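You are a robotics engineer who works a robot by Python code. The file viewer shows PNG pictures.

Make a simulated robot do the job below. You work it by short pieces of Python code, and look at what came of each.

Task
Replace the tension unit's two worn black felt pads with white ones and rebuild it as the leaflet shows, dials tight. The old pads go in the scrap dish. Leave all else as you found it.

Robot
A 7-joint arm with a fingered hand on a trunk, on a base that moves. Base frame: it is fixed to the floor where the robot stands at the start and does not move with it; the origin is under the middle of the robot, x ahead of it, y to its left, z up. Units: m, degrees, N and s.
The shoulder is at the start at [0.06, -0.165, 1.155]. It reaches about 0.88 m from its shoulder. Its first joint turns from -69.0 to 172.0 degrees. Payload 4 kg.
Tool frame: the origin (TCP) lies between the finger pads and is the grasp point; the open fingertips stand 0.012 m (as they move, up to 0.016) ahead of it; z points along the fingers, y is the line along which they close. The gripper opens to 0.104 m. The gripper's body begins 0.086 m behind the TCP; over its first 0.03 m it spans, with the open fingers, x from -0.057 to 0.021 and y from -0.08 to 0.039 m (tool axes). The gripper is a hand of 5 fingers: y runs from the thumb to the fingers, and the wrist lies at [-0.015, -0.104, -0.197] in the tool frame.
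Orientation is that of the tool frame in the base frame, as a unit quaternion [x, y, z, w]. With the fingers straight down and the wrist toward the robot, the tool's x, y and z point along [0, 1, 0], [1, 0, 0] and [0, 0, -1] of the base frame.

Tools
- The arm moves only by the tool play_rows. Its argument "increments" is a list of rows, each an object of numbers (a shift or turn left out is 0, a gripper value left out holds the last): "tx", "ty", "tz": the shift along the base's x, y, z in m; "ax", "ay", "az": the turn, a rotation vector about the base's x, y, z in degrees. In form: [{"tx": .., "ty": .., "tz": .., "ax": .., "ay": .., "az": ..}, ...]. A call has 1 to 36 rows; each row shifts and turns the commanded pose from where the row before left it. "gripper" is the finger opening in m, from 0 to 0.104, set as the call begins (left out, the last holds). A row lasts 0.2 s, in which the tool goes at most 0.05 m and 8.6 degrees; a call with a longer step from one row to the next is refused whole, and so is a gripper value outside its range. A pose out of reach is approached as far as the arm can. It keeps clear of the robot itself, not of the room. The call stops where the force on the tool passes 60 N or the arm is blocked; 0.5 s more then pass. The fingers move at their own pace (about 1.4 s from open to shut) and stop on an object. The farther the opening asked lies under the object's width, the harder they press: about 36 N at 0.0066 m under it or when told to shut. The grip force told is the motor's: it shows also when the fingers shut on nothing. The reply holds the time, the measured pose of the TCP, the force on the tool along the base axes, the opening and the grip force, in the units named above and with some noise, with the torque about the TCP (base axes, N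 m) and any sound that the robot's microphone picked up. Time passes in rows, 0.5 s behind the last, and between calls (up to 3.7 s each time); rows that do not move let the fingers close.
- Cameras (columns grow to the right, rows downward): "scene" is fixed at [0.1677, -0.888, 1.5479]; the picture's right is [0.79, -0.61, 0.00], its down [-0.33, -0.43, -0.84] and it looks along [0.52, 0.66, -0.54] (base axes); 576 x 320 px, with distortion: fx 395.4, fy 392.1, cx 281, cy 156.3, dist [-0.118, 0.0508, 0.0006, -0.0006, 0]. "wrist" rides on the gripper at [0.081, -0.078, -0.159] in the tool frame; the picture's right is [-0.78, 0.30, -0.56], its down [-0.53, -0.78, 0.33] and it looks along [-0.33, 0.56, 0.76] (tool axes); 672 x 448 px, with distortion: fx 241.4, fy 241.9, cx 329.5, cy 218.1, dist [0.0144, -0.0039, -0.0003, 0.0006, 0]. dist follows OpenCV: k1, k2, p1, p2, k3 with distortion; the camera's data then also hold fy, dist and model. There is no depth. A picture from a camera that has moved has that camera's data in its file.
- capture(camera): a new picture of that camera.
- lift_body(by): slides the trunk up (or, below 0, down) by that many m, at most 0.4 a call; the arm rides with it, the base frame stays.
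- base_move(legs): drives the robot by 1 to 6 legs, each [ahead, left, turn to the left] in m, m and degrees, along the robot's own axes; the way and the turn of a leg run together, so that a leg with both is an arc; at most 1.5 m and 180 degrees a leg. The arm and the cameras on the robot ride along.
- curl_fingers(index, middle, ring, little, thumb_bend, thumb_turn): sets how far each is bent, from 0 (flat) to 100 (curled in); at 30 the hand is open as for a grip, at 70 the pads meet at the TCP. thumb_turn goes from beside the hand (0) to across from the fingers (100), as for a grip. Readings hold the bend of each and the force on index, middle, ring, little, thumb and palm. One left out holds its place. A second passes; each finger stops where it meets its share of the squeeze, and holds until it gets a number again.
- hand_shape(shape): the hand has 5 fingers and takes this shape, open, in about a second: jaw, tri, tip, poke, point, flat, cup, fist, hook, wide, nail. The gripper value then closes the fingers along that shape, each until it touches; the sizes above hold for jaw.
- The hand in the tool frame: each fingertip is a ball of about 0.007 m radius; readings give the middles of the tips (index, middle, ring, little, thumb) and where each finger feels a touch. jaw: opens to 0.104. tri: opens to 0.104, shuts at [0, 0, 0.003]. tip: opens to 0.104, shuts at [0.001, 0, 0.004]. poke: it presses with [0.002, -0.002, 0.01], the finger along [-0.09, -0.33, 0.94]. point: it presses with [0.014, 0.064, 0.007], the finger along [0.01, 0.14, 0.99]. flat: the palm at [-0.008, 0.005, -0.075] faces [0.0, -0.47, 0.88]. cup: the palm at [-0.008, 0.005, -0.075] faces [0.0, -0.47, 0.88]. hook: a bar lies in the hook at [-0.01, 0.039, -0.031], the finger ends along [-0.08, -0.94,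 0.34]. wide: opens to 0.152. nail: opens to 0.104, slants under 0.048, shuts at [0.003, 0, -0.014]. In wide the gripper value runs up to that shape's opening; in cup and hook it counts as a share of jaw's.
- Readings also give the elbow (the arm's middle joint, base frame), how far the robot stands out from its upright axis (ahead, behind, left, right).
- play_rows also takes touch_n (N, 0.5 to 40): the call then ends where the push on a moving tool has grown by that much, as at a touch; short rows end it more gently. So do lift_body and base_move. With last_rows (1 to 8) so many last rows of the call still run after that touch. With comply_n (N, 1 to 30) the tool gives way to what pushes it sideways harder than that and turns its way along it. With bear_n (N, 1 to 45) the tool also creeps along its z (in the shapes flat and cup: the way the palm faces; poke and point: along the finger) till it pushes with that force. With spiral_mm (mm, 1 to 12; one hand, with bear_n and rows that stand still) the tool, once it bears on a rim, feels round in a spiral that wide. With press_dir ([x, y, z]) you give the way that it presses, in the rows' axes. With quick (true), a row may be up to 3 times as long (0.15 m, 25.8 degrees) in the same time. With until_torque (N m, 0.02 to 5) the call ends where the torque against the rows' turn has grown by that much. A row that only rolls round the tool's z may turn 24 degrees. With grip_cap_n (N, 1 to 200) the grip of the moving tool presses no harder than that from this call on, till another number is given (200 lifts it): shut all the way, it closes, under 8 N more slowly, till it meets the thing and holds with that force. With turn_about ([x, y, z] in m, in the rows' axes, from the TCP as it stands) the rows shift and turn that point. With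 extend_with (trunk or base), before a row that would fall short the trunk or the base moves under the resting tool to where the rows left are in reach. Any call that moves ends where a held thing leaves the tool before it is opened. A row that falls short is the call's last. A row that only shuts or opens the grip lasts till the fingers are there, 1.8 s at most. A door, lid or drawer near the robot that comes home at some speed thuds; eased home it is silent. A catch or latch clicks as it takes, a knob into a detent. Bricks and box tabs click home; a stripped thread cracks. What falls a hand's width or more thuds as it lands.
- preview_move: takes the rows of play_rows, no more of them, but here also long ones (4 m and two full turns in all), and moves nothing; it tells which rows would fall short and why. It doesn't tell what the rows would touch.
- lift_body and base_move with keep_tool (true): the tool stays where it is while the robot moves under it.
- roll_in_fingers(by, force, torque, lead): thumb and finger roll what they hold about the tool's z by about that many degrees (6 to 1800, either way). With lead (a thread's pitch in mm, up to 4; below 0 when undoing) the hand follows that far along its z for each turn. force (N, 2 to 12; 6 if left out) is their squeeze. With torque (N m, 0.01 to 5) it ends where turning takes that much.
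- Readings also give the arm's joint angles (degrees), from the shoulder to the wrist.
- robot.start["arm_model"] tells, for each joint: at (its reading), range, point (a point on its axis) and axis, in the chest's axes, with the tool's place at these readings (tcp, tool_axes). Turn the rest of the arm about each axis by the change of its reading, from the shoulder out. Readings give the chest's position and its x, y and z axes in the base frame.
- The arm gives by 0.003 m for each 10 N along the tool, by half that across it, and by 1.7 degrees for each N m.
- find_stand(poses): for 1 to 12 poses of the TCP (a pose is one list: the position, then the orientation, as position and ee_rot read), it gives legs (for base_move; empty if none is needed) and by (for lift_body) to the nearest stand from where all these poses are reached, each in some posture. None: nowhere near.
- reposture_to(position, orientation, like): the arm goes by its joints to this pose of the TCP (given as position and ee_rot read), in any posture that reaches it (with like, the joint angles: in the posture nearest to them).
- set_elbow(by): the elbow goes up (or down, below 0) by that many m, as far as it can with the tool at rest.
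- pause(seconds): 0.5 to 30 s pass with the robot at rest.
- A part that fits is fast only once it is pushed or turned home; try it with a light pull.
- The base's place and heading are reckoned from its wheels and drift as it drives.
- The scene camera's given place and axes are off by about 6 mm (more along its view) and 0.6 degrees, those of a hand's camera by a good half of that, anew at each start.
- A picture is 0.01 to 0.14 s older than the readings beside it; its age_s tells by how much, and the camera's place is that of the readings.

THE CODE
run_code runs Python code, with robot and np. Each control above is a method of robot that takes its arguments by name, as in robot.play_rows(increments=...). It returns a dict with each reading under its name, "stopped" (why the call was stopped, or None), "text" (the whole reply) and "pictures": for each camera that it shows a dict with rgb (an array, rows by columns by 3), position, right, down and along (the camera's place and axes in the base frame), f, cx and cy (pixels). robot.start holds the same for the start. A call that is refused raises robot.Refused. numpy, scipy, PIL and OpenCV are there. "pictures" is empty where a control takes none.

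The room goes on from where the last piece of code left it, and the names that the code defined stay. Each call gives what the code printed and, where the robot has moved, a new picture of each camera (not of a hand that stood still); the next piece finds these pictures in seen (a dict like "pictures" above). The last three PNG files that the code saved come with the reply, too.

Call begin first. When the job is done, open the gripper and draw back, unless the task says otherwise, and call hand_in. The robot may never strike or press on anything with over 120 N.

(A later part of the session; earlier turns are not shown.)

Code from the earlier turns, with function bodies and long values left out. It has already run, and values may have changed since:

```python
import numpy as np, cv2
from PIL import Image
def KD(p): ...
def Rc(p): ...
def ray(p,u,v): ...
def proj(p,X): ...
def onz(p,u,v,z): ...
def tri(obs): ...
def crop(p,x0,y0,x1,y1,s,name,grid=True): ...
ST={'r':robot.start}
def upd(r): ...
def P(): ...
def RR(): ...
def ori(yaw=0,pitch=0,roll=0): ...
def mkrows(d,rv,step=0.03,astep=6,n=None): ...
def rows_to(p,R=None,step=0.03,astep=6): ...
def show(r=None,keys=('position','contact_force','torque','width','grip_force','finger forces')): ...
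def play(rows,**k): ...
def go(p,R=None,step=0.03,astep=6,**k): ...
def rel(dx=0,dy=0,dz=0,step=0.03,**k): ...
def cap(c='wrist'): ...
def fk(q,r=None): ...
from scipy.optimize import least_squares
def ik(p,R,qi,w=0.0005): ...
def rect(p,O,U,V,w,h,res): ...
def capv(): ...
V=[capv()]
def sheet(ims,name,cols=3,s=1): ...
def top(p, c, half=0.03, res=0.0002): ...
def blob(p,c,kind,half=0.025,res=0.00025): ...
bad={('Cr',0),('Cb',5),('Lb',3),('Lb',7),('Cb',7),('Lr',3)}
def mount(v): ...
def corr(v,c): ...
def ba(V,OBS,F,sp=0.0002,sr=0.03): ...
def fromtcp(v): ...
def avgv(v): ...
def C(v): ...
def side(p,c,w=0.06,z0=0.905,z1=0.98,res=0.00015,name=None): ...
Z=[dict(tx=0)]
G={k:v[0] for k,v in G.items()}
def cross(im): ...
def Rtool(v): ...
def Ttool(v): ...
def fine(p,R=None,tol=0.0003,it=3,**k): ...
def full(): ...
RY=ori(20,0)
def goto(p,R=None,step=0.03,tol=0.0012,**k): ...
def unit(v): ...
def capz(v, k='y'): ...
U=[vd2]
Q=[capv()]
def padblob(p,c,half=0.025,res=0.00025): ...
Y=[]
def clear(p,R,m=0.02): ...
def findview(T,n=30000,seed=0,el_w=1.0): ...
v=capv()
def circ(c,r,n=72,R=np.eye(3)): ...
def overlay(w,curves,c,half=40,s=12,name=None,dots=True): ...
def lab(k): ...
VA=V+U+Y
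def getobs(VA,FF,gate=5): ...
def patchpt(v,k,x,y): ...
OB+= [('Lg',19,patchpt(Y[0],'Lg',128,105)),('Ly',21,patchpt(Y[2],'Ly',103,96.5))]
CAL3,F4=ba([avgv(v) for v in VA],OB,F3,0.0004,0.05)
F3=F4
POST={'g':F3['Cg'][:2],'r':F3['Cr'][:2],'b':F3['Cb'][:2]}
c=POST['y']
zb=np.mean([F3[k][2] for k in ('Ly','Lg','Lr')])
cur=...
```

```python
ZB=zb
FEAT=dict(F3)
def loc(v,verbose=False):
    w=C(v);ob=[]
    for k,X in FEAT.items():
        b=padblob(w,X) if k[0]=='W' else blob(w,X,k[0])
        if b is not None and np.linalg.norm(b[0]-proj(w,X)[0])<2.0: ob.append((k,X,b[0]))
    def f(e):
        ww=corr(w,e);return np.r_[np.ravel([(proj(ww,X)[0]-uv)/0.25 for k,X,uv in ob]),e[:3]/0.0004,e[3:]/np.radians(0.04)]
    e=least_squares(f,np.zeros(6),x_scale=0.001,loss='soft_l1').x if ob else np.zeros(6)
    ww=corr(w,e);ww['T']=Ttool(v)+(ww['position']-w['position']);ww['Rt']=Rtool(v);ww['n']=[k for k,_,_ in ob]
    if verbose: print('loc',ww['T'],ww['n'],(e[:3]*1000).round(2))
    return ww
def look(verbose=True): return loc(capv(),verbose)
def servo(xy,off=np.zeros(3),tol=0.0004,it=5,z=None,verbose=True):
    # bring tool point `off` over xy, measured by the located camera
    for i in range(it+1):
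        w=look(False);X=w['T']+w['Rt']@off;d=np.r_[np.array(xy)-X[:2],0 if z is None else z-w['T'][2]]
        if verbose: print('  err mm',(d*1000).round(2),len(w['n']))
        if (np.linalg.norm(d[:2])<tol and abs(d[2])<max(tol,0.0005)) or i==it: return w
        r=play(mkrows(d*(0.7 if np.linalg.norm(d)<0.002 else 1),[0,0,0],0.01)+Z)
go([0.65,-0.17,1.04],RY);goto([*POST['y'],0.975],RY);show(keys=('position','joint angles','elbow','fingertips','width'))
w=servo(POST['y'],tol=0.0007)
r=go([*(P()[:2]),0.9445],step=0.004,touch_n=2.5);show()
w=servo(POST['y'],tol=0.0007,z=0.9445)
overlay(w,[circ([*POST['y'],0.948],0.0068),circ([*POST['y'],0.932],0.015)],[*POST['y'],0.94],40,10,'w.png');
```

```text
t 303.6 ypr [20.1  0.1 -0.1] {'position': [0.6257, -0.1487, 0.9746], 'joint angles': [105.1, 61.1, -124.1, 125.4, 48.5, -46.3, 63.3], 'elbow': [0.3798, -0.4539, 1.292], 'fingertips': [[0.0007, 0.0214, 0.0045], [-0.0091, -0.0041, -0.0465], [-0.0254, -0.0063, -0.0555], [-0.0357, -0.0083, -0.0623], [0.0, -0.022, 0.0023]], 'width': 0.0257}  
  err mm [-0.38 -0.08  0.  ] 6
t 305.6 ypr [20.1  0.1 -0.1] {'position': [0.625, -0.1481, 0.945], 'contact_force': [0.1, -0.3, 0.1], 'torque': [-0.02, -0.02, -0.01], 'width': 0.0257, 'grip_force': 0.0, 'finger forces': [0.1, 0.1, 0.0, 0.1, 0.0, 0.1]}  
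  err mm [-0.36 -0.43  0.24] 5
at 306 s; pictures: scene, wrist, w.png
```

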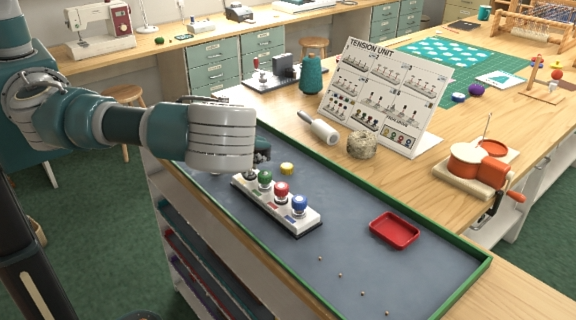

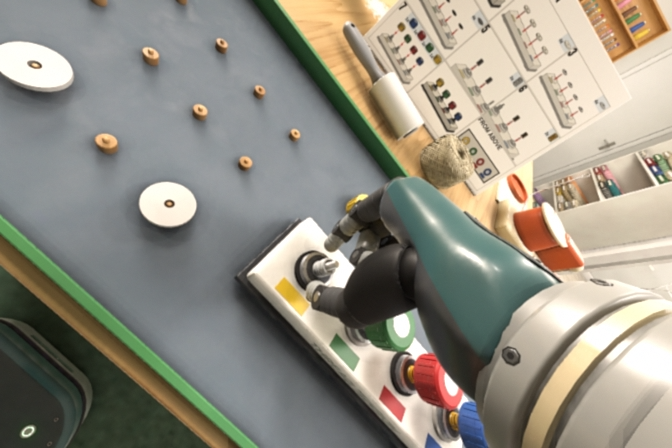

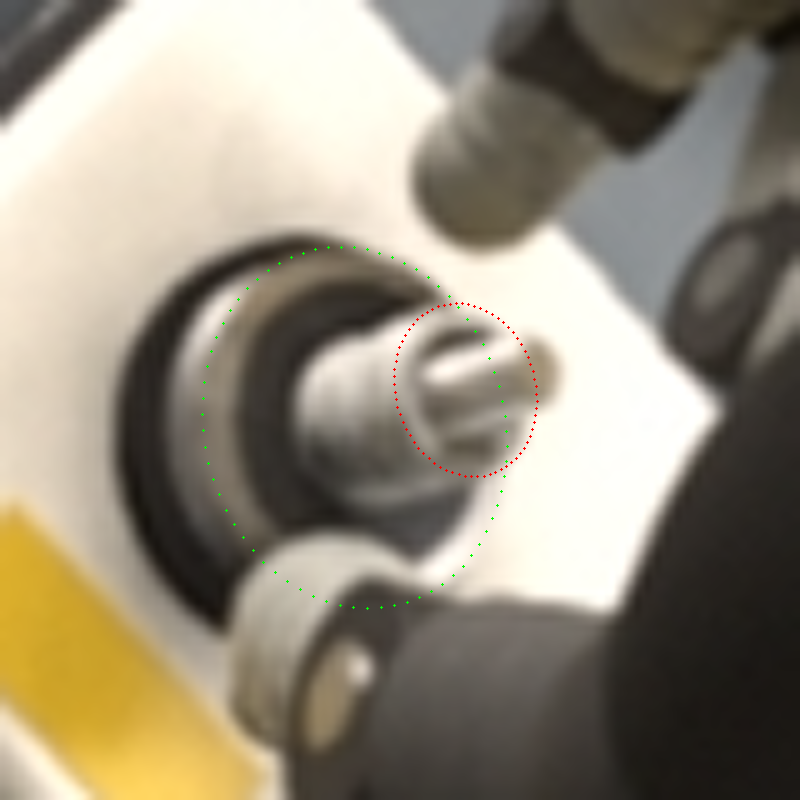

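```python
r=play(Z*8,gripper=0.0,grip_cap_n=4);show(keys=('width','grip_force','finger forces','fingertips','touch','contact_force'))
w0=look();i0=overlay(w0,[circ([*POST['y'],0.948],0.0068)],[*POST['y'],0.94],35,8)
r=rel(dz=0.012,step=0.003,touch_n=3);show()
w1=look();i1=overlay(w1,[],w1['T']+[0,0,-0.004],35,8)
r=rel(dz=0.025,step=0.004,touch_n=3);show()
w2=look();i2=overlay(w2,[],w2['T']+[0,0,-0.004],35,8)
sheet([i0,i1,i2],'w.png')
```

```text
t 308.0 ypr [20.1  0.1 -0.1] {'width': 0.0067, 'grip_force': 4.3, 'finger forces': [3.9, 0.1, 0.1, 0.1, 4.9, 0.0], 'fingertips': [[0.001, 0.0117, 0.0036], [-0.0079, -0.0033, -0.0551], [-0.0252, -0.0064, -0.062], [-0.0363, -0.0071, -0.0682], [0.0, -0.0129, 0.0035]], 'touch': [[-0.0011, 0.0057, 0.0041], None, None, None, [-0.0002, -0.0067, 0.0037]], 'contact_force': [-0.5, 0.7, -0.4]}  
loc [ 0.6252 -0.148   0.9445] ['Ly', 'Lg', 'Lr', 'Cg', 'W1', 'W2'] [-0.4  -0.39  0.2 ]
t 309.3 ypr [20.1  0.   0. ] {'position': [0.6265, -0.1486, 0.9554], 'contact_force': [-0.1, 0.4, -0.2], 'torque': [0.01, 0.03, -0.01], 'width': 0.0069, 'grip_force': 4.0, 'finger forces': [4.1, 0.1, 0.0, 0.1, 4.5, 0.0]}  
loc [ 0.6258 -0.1487  0.9559] ['Ly', 'Lg', 'Lr', 'Cg', 'Cr'] [-0.56  0.73 -0.52]
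t 311.1 ypr [20.1  0.   0. ] {'position': [0.6255, -0.1464, 0.9824], 'contact_force': [0.3, 0.2, 0.3], 'torque': [0.0, 0.0, 0.01], 'width': 0.0072, 'grip_force': 4.0, 'finger forces': [4.4, 0.0, 0.1, 0.0, 4.4, 0.0]}  
loc [ 0.6257 -0.1474  0.9832] ['Ly', 'Lg', 'Lr', 'Cr', 'W1', 'W2'] [ 0.2   0.29 -0.41]
at 311 s; pictures: scene, wrist, w.png
```

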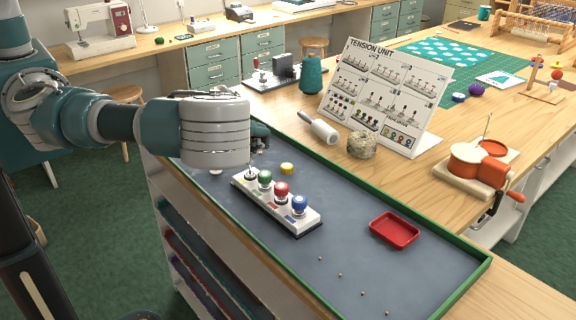

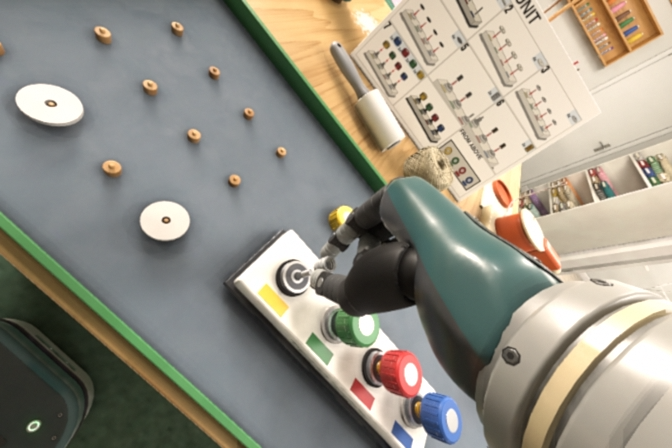

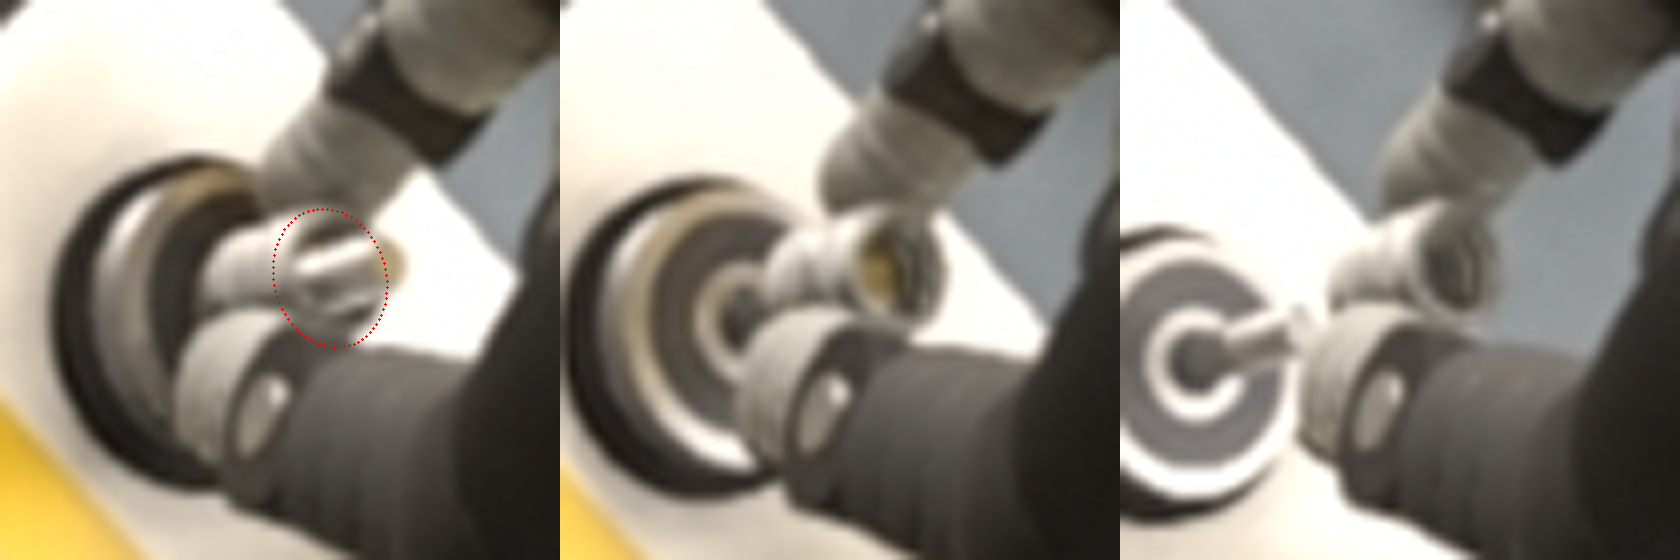

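```python
offS=w0['Rt'].T@(np.array([*POST['y'],0.932])-w0['T']);print(offS)
G['s0'],e=tri([(C(Q[0]),228,241.5),(C(Q[1]),168.8,288.3)]);print(G['s0'],e)
G['s1'],e=tri([(C(Q[0]),275.5,291.5),(C(Q[1]),252.8,299.8)]);print(G['s1'],e)
rel(dz=0.035)
goto([*G['s0'][:2],1.02],RY);goto([*G['s0'][:2],0.935],RY,step=0.02);show()
w=look()
def inT(w,pts): return w['T']+np.atleast_2d(pts)@w['Rt'].T
overlay(w,[circ(G['s0'],0.003,16),circ(G['s0']-[0,0,0.008],0.003,16),inT(w,circ(offS,0.0068,30)),inT(w,circ(offS-[0,0,0.016],0.0068,30))],w['T']+[0,0,-0.02],35,12,'w.png');
```

```text
[-0.0001 -0.0004  0.0125]
[ 0.5954 -0.464   0.8957] [0.0008, 0.0008]
[ 0.5971 -0.5254  0.8961] [0.0007, 0.0007]
t 319.2 ypr [19.7  0.   0. ] {'position': [0.5955, -0.4633, 0.9359], 'contact_force': [-1.1, 0.2, -0.6], 'torque': [-0.03, -0.02, -0.01], 'width': 0.0071, 'grip_force': 3.6, 'finger forces': [4.2, 0.1, 0.0, 0.1, 4.2, 0.0]}  
loc [ 0.5956 -0.464   0.9362] ['Lr', 'Cb'] [-0.06  0.23 -0.26]
at 319 s; pictures: scene, wrist, w.png
```

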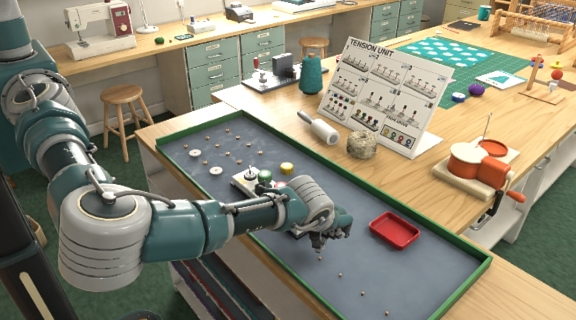

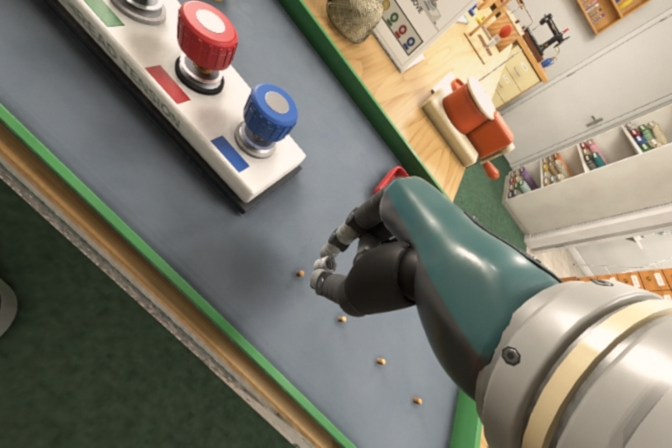

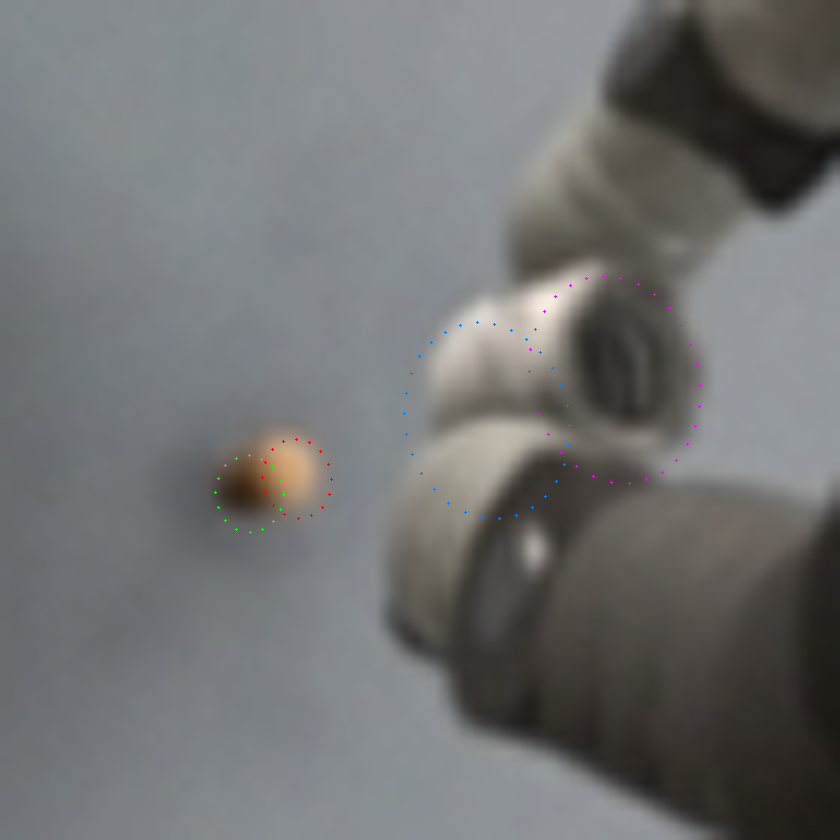

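```python
offS=np.array([-0.0008,0.0008,0.0125])
G['s0']=G['s0']+w['Rt']@np.array([0.0005,0.0005,0])
rel(dz=-0.022,step=0.005)
w=servo(G['s0'][:2],offS,tol=0.0006,it=3)
i0=overlay(w,[circ(G['s0'],0.003,16),circ(G['s0']-[0,0,0.008],0.003,16)],w['T']+[0,0,-0.01],30,10)
r=rel(dz=-0.018,step=0.0015,touch_n=1.8);show()
w=look();i1=overlay(w,[circ(G['s0'],0.003,16),circ(G['s0']-[0,0,0.008],0.003,16)],w['T']+[0,0,-0.01],30,10)
sheet([i0,i1],'w.png',cols=2)
```

```text
err mm [-1.39  0.25  0.  ] 1
  err mm [0.11 1.53 0.  ] 2
  err mm [-1.05 -0.07  0.  ] 1
  err mm [-0.36 -0.37  0.  ] 1
t 325.0 ypr [19.7  0.   0. ] {'position': [0.5936, -0.4628, 0.8994], 'contact_force': [-0.3, -0.2, 1.8], 'torque': [-0.01, 0.01, 0.0], 'width': 0.0072, 'grip_force': 4.0, 'finger forces': [4.4, 0.0, 0.0, 0.0, 4.9, 0.1]} STOP: stopped in row 12: the force on the tool changed by as much as was asked; the commanded pose now lies on the row's line, as far along as the tool got
loc [ 0.5936 -0.4628  0.8996] ['Lr', 'Cb'] [ 0.19 -0.09 -0.35]
at 325 s; pictures: scene, wrist, w.png
```

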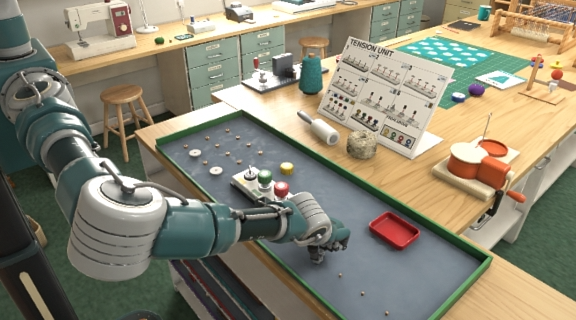

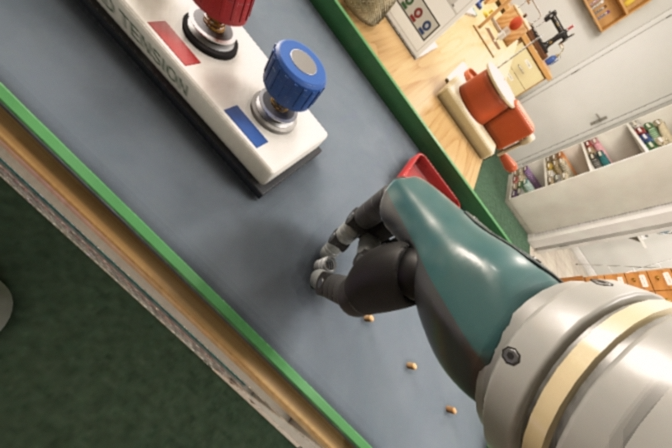

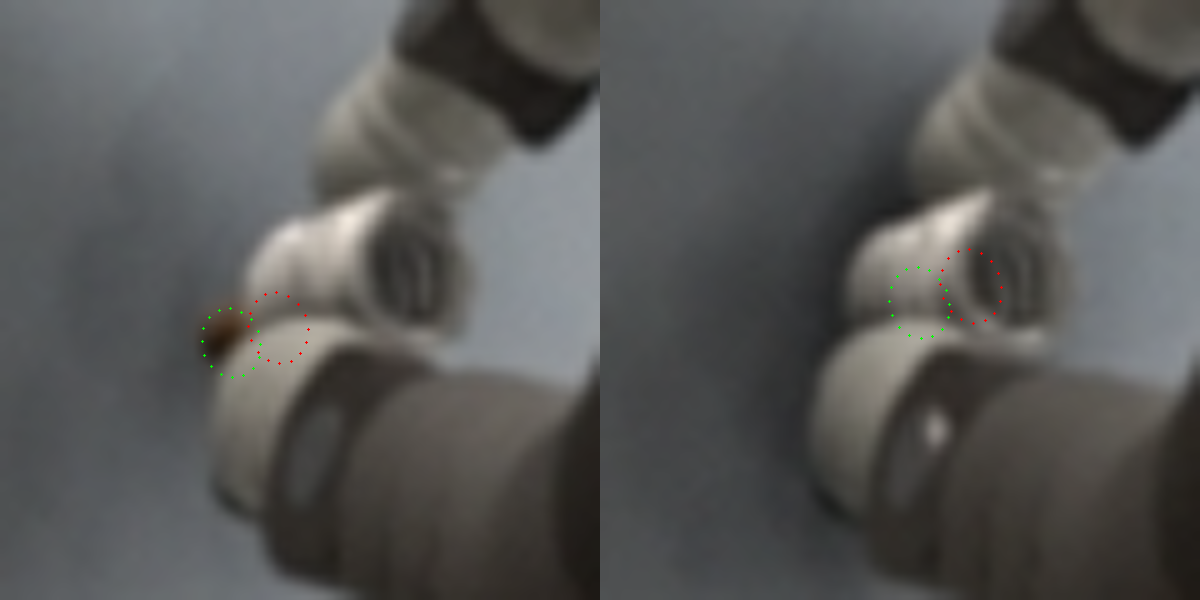

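```python
ZM=0.887
play(Z*5,gripper=0.03);w=look();i0=overlay(w,[circ([*G['s0'][:2],ZM+0.016],0.0068,30)],[*G['s0'][:2],0.895],30,10)
rel(dz=0.03,step=0.008);w=look();i1=overlay(w,[circ([*G['s0'][:2],ZM+0.016],0.0068,30)],[*G['s0'][:2],0.895],30,10)
sheet([i0,i1],'w.png',cols=2)
rel(dz=0.09)
goto([*POST['y'],1.02],RY);goto([*POST['y'],0.99],RY)
# structure of the landing noise
pr=look(False)['T']
for d in (0.0001,0.0001,0.0001,0.0002,-0.0002,0.0003,0.0003,-0.0003,-0.0003,0.0005,-0.0005):
    r=play([dict(tx=d)]+Z);w=look(False);print(d*1000,((w['T']-pr)*1000).round(2),((P()-w['T'])*1000).round(2));pr=w['T']
```

```text
loc [ 0.5938 -0.4623  0.8994] ['Lr', 'Cb'] [ 0.2  -0.09 -0.33]
loc [ 0.5938 -0.4628  0.9304] ['Lr', 'Cb'] [-0.26  0.15 -0.2 ]
0.1 [-0.1  -0.01 -0.28] [ 1.   -0.68  0.03]
0.1 [0.15 1.44 0.51] [-0.15  0.08  0.52]
0.1 [ 0.25 -0.77 -0.58] [-0.5  -0.05 -0.1 ]
0.2 [-0.03 -0.05 -0.01] [-0.47  0.   -0.09]
-0.2 [-0.01  0.72  0.61] [-0.26 -0.21  0.6 ]
0.3 [0.05 0.17 0.08] [-0.21 -0.38  0.63]
0.3 [ 0.33 -0.37 -0.37] [-0.24 -0.51  0.6 ]
-0.3 [ 0.07 -0.13 -0.24] [ 0.99 -0.08 -0.27]
-0.3 [-0.46  0.07  0.36] [ 0.95 -0.05 -0.23]
0.5 [ 0.36 -0.42 -0.16] [ 0.89 -0.14 -0.27]
-0.5 [ 0.08 -0.76  0.09] [ 0.31 -0.28 -0.06]
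at 342 s; pictures: scene, wrist, w.png
```

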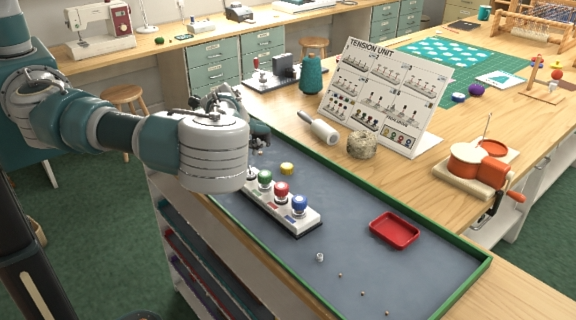

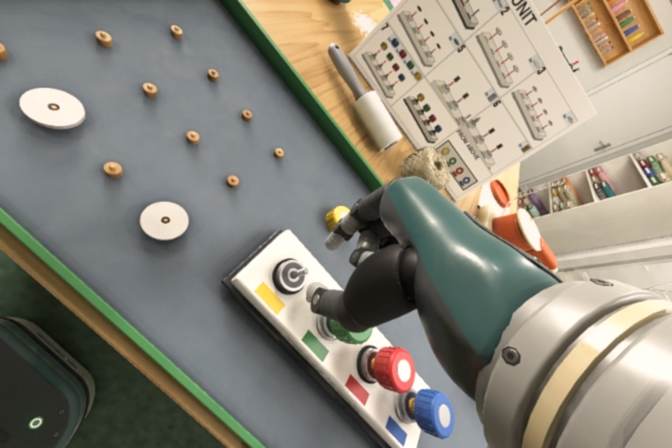

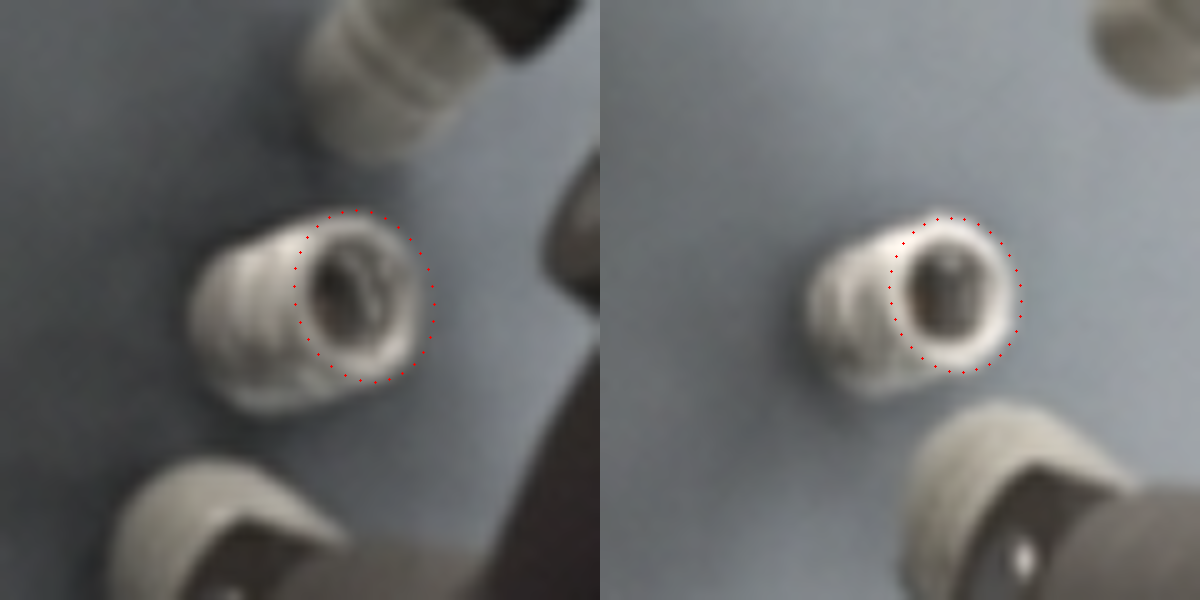

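```python
play(Z*3,gripper=0.044);print(ST['r']['fingertips'])
r=go([*POST['y'],0.945],step=0.008,touch_n=3);show()
w=servo(POST['y'],tol=0.0007,it=3)
r=rel(dz=0.9355-w['T'][2],step=0.002,touch_n=2);show()
w=servo(POST['y'],tol=0.0006,z=0.9355)
print(ST['r']['fingertips'],ST['r']['finger forces'])
overlay(w,[circ([*POST['y'],0.932],0.015),circ([*POST['y'],0.925],0.018)],[*POST['y'],0.932],45,10,'w.png');
```

```text
[[0.001, 0.0288, 0.004], [-0.0081, -0.0036, -0.0478], [-0.0252, -0.0068, -0.0561], [-0.0364, -0.0083, -0.0618], [0.0004, -0.0304, 0.0029]]
t 345.1 ypr [20.   0.2  0. ] {'position': [0.6247, -0.1477, 0.9444], 'contact_force': [-0.1, -0.2, 0.5], 'torque': [0.0, 0.01, 0.0], 'width': 0.0431, 'grip_force': 0.0, 'finger forces': [0.0, 0.0, 0.0, 0.0, 0.0, 0.0]}  
  err mm [ 0.56 -0.63  0.  ] 5
  err mm [ 0.5  -0.47  0.  ] 3
t 347.0 ypr [20.2  0.1  0.2] {'position': [0.6245, -0.1475, 0.9343], 'contact_force': [0.2, -0.3, 0.5], 'torque': [0.01, -0.01, -0.02], 'width': 0.0431, 'grip_force': 0.0, 'finger forces': [0.1, 0.0, 0.0, 0.0, 0.1, 0.0]}  
  err mm [ 0.51 -0.52  0.46] 4
  err mm [ 0.44 -0.49  0.42] 5
  err mm [ 0.15  0.01 -0.06] 5
[[0.001, 0.0288, 0.004], [-0.0081, -0.0036, -0.0478], [-0.0252, -0.0068, -0.0561], [-0.0364, -0.0083, -0.0618], [0.0004, -0.0304, 0.0029]] [0.0, 0.0, 0.0, 0.0, 0.0, 0.0]
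at 348 s; pictures: scene, wrist, w.png
```

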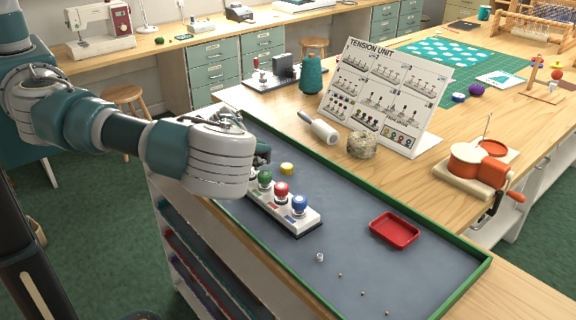

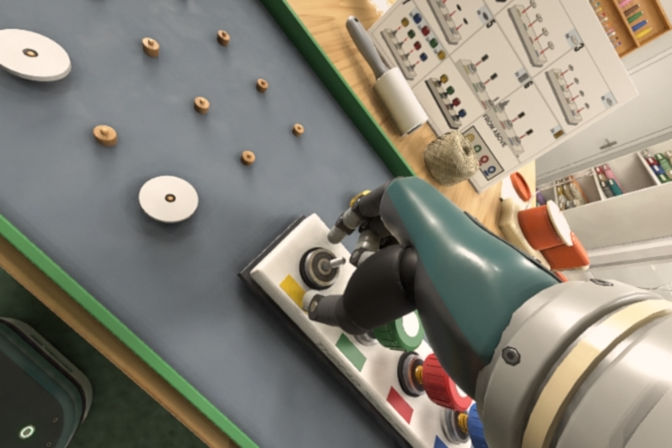

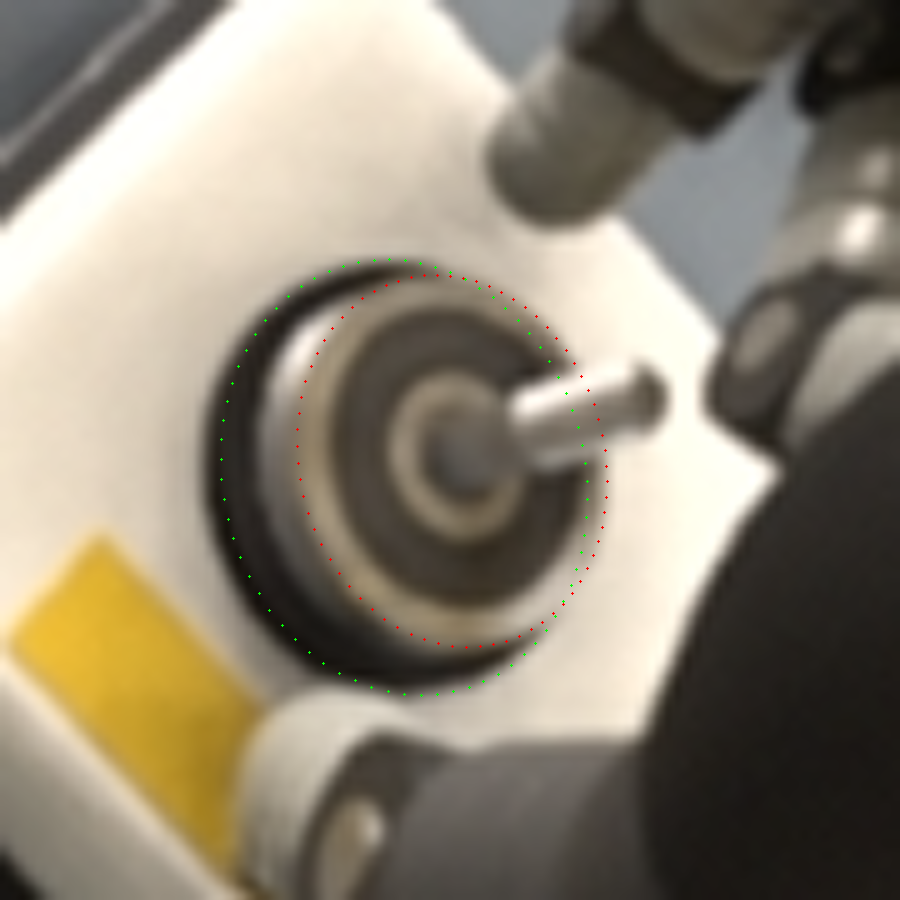

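```python
r=play(Z*8,gripper=0.0,grip_cap_n=4);show(keys=('width','grip_force','finger forces','fingertips','touch','contact_force'))
w0=look();offD=w0['Rt'].T@(np.array([*POST['y'],0.932])-w0['T']);print(offD)
def ov(w,off,r=0.015,half=40,s=7,extra=[]): return overlay(w,[inT(w,circ(off,r)),inT(w,circ(off,0.0035,16))]+extra,inT(w,off)[0],half,s)
i0=ov(w0,offD)
r=rel(dz=0.007,step=0.002,touch_n=3);show()
w1=look();i1=ov(w1,offD)
sheet([i0,i1],'w.png',cols=2)
```

```text
t 350.4 ypr [20.   0.2  0. ] {'width': 0.0223, 'grip_force': 4.1, 'finger forces': [2.6, 0.1, 0.1, 0.1, 4.5, 0.0], 'fingertips': [[-0.0001, 0.0194, 0.0039], [-0.0083, -0.0029, -0.0548], [-0.0246, -0.0059, -0.0622], [-0.0369, -0.0066, -0.0671], [0.0, -0.0203, 0.0045]], 'touch': [[0.0001, 0.014, 0.0043], None, None, None, [0.0004, -0.0143, 0.0038]], 'contact_force': [-1.4, -0.4, 0.4]}  
loc [ 0.6248 -0.148   0.9361] ['Ly', 'Lr', 'Cg', 'W1', 'W2'] [ 0.41 -0.09 -0.15]
[-0.0001 -0.      0.0041]
t 352.0 ypr [20.   0.1  0.1] {'position': [0.6268, -0.1484, 0.9438], 'contact_force': [1.7, 0.6, -0.1], 'torque': [0.02, -0.02, -0.05], 'width': 0.0189, 'grip_force': 3.9, 'finger forces': [2.2, 0.0, 0.1, 0.0, 0.6, 0.0]} STOP: stopped in row 4: the held thing left the tool; the commanded pose is now the measured one
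loc [ 0.626  -0.1484  0.9438] ['Ly', 'Lg', 'Lr', 'Cg', 'W1', 'W2'] [ 0.21 -0.   -0.61]
at 352 s; pictures: scene, wrist, w.png
```

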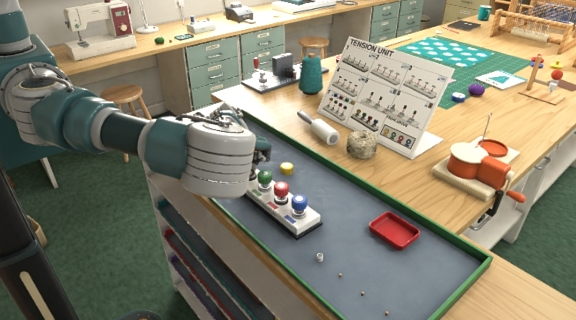

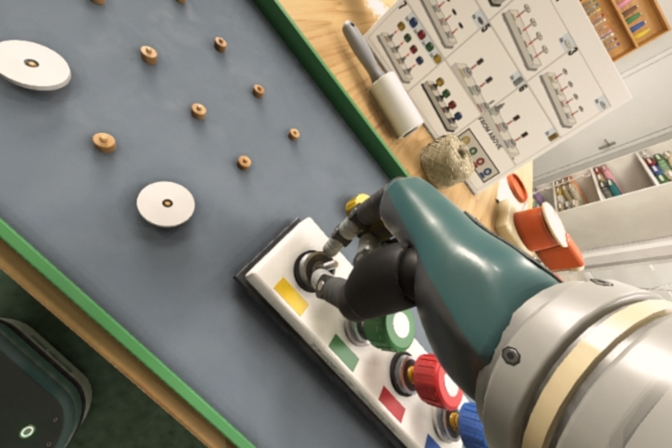

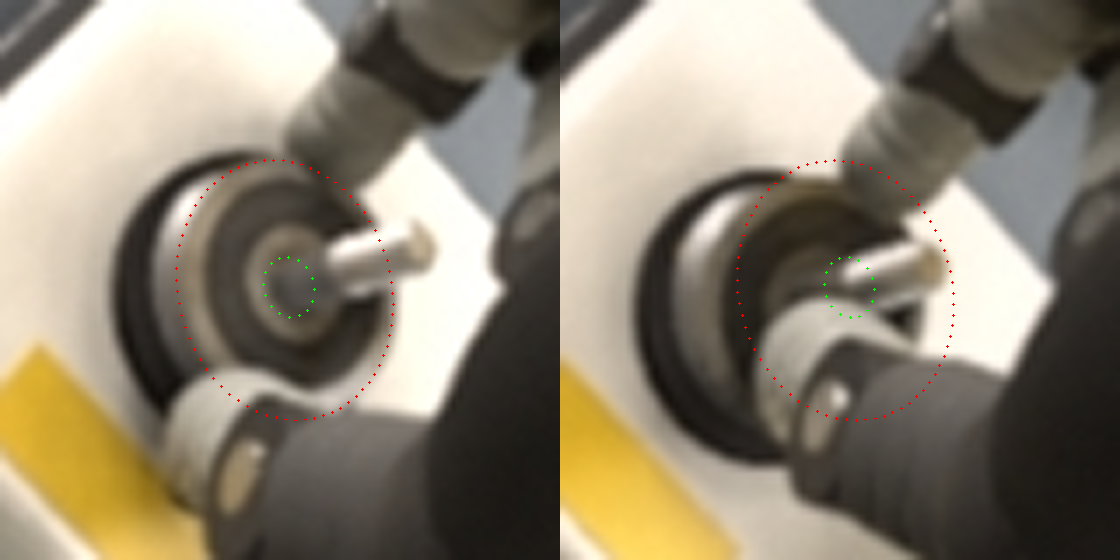

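```python
print(ST['r']['fingertips'],ST['r'].get('touch'))
play(Z*4,gripper=0.056);w=look();i0=overlay(w,[circ([*POST['y'],0.932],0.015),circ([*POST['y'],0.925],0.018)],[*POST['y'],0.932],45,8)
Image.fromarray(i0).save('w.png')
for k in range(2):
    r=rel(dz=-0.018 if k==0 else -0.006,step=0.001,touch_n=2.0);show(keys=('position','contact_force','finger forces','fingertips','touch'));w=look()
    r=upd(robot.pause(seconds=1));print(r.get('mean force'),r['finger forces'])
    rel(dz=0.003)
```

```text
[[-0.0005, 0.0155, 0.003], [-0.0083, -0.0029, -0.0548], [-0.0246, -0.0059, -0.0622], [-0.0369, -0.0066, -0.0671], [-0.0007, -0.0119, 0.0017]] [[-0.0001, 0.0115, 0.0055], None, None, None, [-0.0001, -0.0053, 0.0018]]
loc [ 0.6263 -0.1481  0.9439] ['Lg', 'Lr', 'Cg', 'W1', 'W2'] [ 0.1  -0.19 -0.4 ]
t 361.6 ypr [20.2  0.1  0.1] {'position': [0.6258, -0.1479, 0.9341], 'contact_force': [-1.1, 0.7, 1.2], 'finger forces': [1.4, 0.1, 0.0, 0.1, 0.0, 0.0], 'fingertips': [[0.0003, 0.035, 0.003], [-0.0088, -0.003, -0.0469], [-0.0254, -0.0068, -0.0558], [-0.0371, -0.0078, -0.0619], [-0.0001, -0.0361, 0.0029]], 'touch': [[0.003, 0.0387, 0.0116], None, None, None, None]} STOP: stopped in row 14: the force on the tool changed by as much as was asked; the commanded pose now lies on the row's line, as far along as the tool got
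loc [ 0.6257 -0.1485  0.9326] ['Lr', 'Cg', 'W1', 'W2'] [-0.21  0.49  0.54]
[-0.31, 0.26, 1.03] [0.3, 0.1, 0.0, 0.0, 0.1, 0.0]
t 364.8 ypr [20.3  0.   0. ] {'position': [0.6273, -0.1481, 0.9322], 'contact_force': [0.0, -0.2, 3.0], 'finger forces': [2.7, 0.1, 0.0, 0.0, 0.0, 0.0], 'fingertips': [[0.0005, 0.034, 0.0051], [-0.0088, -0.003, -0.0469], [-0.0254, -0.0068, -0.0558], [-0.0371, -0.0078, -0.0619], [-0.0001, -0.0361, 0.0029]], 'touch': [[0.0032, 0.0369, 0.0122], None, None, None, None]} STOP: stopped in row 6: the force on the tool changed by as much as was asked; the commanded pose now lies on the row's line, as far along as the tool got
loc [ 0.6274 -0.148   0.9328] ['Lr', 'Cg', 'W1'] [ 0.16 -0.95 -0.27]
[-0.29, -0.32, 1.56] [0.4, 0.1, 0.0, 0.0, 1.4, 0.1]
at 366 s; pictures: scene, wrist, w.png
```

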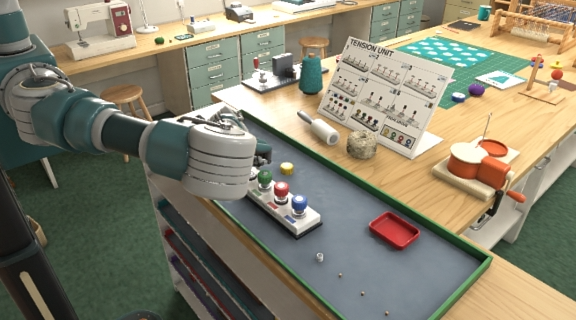

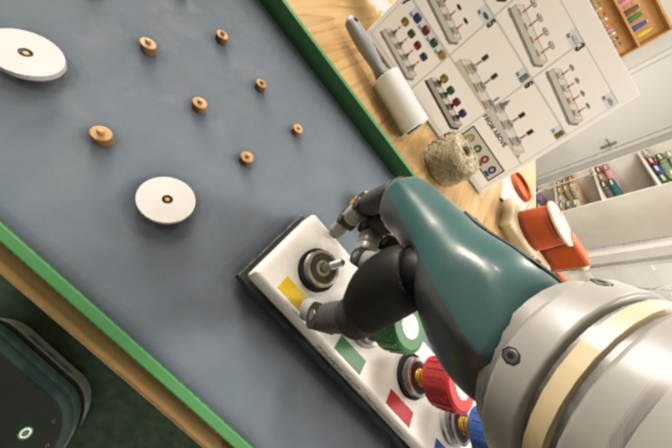

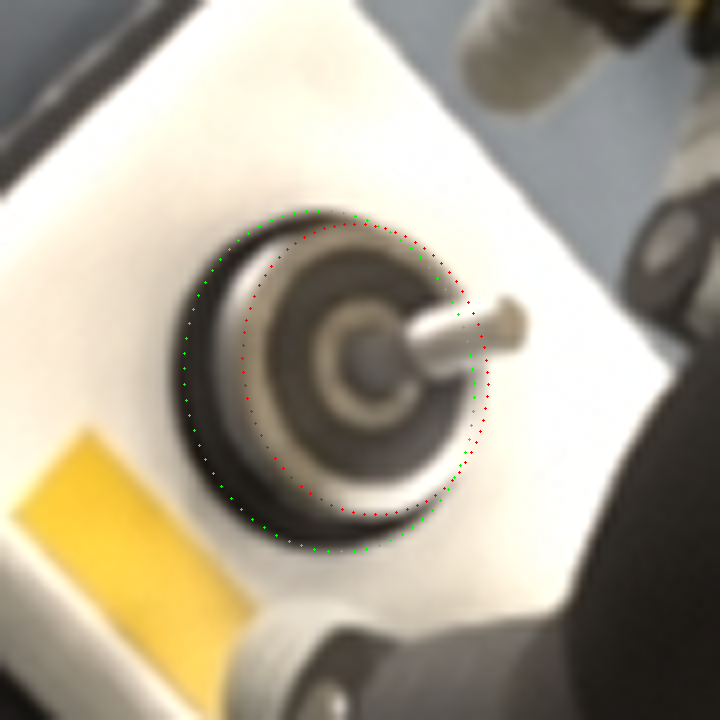

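```python
rel(dz=0.003);play(Z*3,gripper=0.044)
w=servo(POST['y'],np.array([0.0002,-0.0006,0.004]),tol=0.0005,z=0.935,it=6)
r=play(Z*8,gripper=0.0,grip_cap_n=7);show(keys=('width','grip_force','finger forces','fingertips','touch','contact_force','mean force'))
w0=look();offD=w0['Rt'].T@(np.array([*POST['y'],0.932])-w0['T']);print(offD)
Image.fromarray(ov(w0,offD,s=10)).save('w.png')
```

```text
err mm [-1.02  0.18 -2.92] 3
  err mm [ 0.55  0.02 -0.23] 5
  err mm [ 0.46 -0.18 -0.35] 5
t 372.0 ypr [20.1  0.2  0. ] {'width': 0.0238, 'grip_force': 7.1, 'finger forces': [5.9, 0.1, 0.0, 0.1, 6.3, 0.0], 'fingertips': [[0.0, 0.0179, 0.0035], [-0.0096, -0.0016, -0.0591], [-0.0253, -0.005, -0.0654], [-0.0366, -0.0061, -0.0707], [0.0001, -0.0195, 0.0023]], 'touch': [[0.0002, 0.0131, 0.0037], None, None, None, [-0.0001, -0.0142, 0.0031]], 'contact_force': [0.0, -0.6, -0.6], 'mean force': [-0.15, -0.02, 0.04]}  
loc [ 0.6251 -0.1482  0.9355] ['Ly', 'Lg', 'Lr', 'Cg', 'W1', 'W2'] [-0.12 -0.02 -0.34]
[ 0.0002 -0.0001  0.0035]
at 372 s; pictures: scene, wrist, w.png
```

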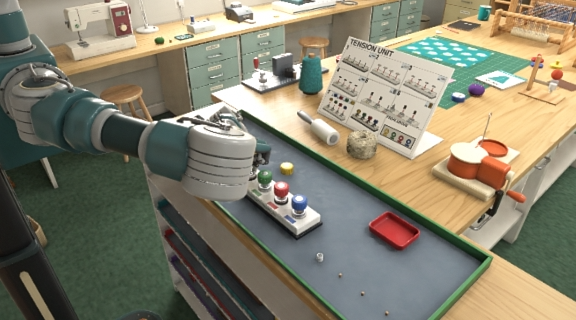

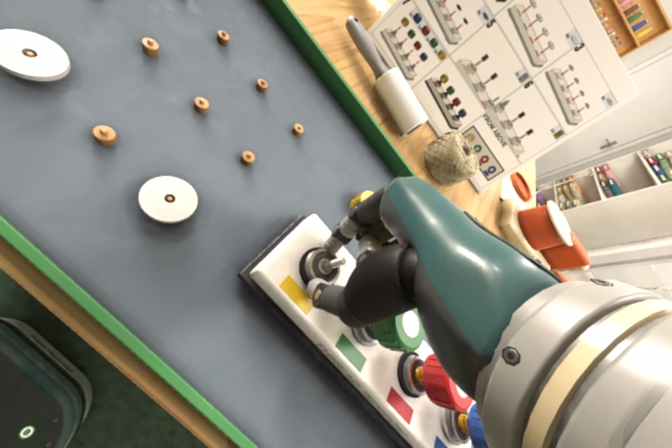

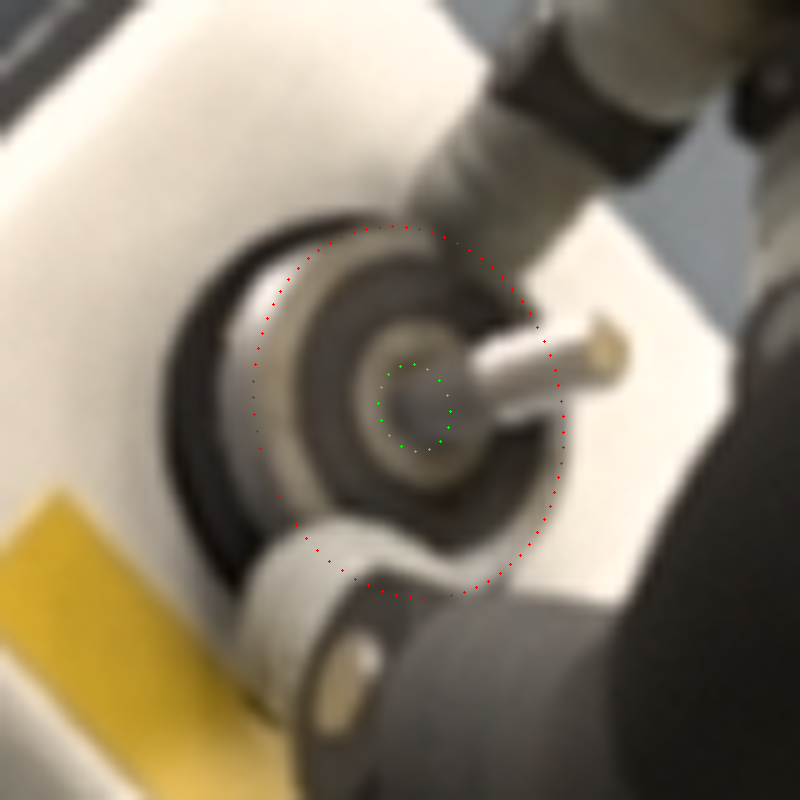

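```python
r=rel(dz=0.008,step=0.004);show(keys=('position','width','grip_force','finger forces','fingertips','touch','contact_force','mean force'))
w1=look();Image.fromarray(ov(w1,offD,s=10)).save('w.png')
```

```text
t 373.4 ypr [20.2  0.   0. ] {'position': [0.6277, -0.1471, 0.9439], 'width': 0.019, 'grip_force': 7.1, 'finger forces': [4.4, 0.0, 0.0, 0.1, 2.7, 0.0], 'fingertips': [[0.0011, 0.0139, 0.0029], [-0.0096, -0.0016, -0.0591], [-0.0253, -0.005, -0.0654], [-0.0366, -0.0061, -0.0707], [0.0001, -0.0131, 0.0021]], 'touch': [[-0.0004, 0.0088, 0.0039], None, None, None, [-0.0002, -0.0066, 0.0022]], 'contact_force': [2.6, 2.0, -0.6], 'mean force': None} STOP: stopped in row 2: the held thing left the tool; the commanded pose is now the measured one
loc [ 0.6272 -0.1465  0.9441] ['Ly', 'Lg', 'Lr', 'Cg', 'W1', 'W2'] [-0.01 -0.09  0.05]
at 374 s; pictures: scene, wrist, w.png
```

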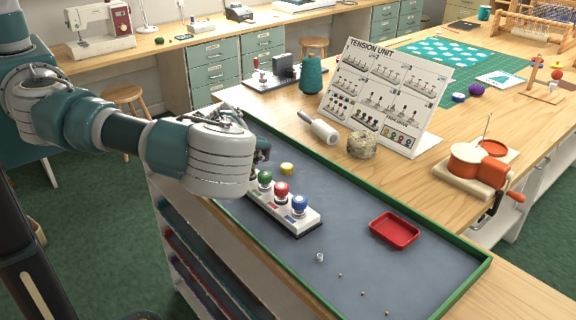

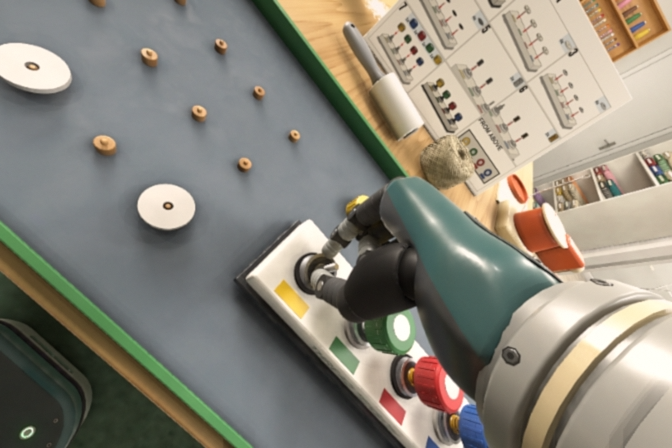

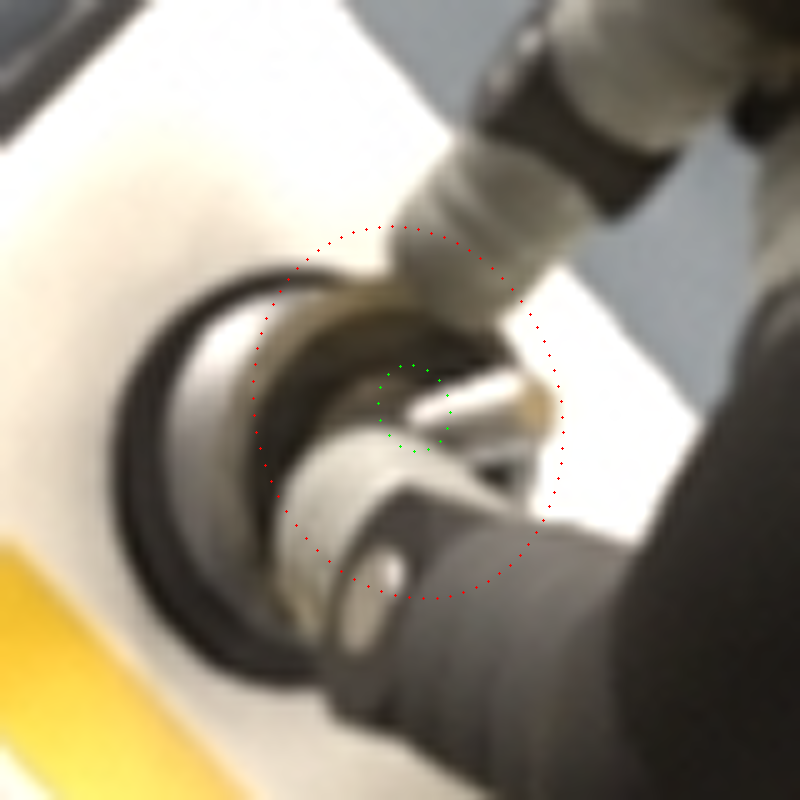

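```python
play(Z*4,gripper=0.05);w=look();i0=overlay(w,[circ([*POST['y'],0.932],0.015),circ([*POST['y'],0.925],0.018)],[*POST['y'],0.932],45,8)
rel(dz=0.03,step=0.01)
upd(robot.hand_shape(shape='nail'));play(Z*5,gripper=0.047);show(keys=('position','width','fingertips'))
RN=ori(30,0)
offN=np.array([0.0015,-0.0003,-0.0145])
goto([*(POST['y']-RN.apply(offN)[:2]),0.95],RN,step=0.01)
w=servo(POST['y'],offN,tol=0.0008,it=2)
i1=overlay(w,[circ([*POST['y'],0.932],0.015),circ([*POST['y'],0.925],0.018)],[*POST['y'],0.945],45,8)
r=rel(dz=-0.018,step=0.003,touch_n=2.0);show(keys=('position','contact_force','finger forces','fingertips','touch'))
w=servo(POST['y'],offN,tol=0.0008,it=2)
i2=overlay(w,[circ([*POST['y'],0.932],0.015),circ([*POST['y'],0.925],0.018)],[*POST['y'],0.94],45,8)
sheet([i0,i1,i2],'w.png')
```

```text
loc [ 0.627  -0.1469  0.9439] ['Lg', 'Lr', 'W1', 'W2'] [0.01 0.41 0.33]
t 382.4 ypr [20.1  0.2  0. ] {'position': [0.6256, -0.1465, 0.9753], 'width': 0.0462, 'fingertips': [[0.0009, 0.0301, -0.014], [-0.0101, -0.0034, -0.0471], [-0.0257, -0.0073, -0.0548], [-0.0359, -0.008, -0.0618], [0.0015, -0.0313, -0.0155]]}  
  err mm [-1.12  0.17  0.  ] 4
  err mm [-0.63 -0.06  0.  ] 4
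t 386.4 ypr [30.  -0.3 -0.1] {'position': [0.6256, -0.1483, 0.9311], 'contact_force': [-0.2, -0.7, -0.4], 'finger forces': [0.0, 0.0, 0.0, 0.0, 0.1, 0.0], 'fingertips': [[0.0009, 0.0301, -0.014], [-0.0101, -0.0034, -0.0471], [-0.0257, -0.0073, -0.0548], [-0.0359, -0.008, -0.0618], [0.0015, -0.0313, -0.0155]], 'touch': None}  
  err mm [ 0.86 -0.86  0.  ] 4
  err mm [ 0.4  -0.03  0.  ] 3
at 387 s; pictures: scene, wrist
```

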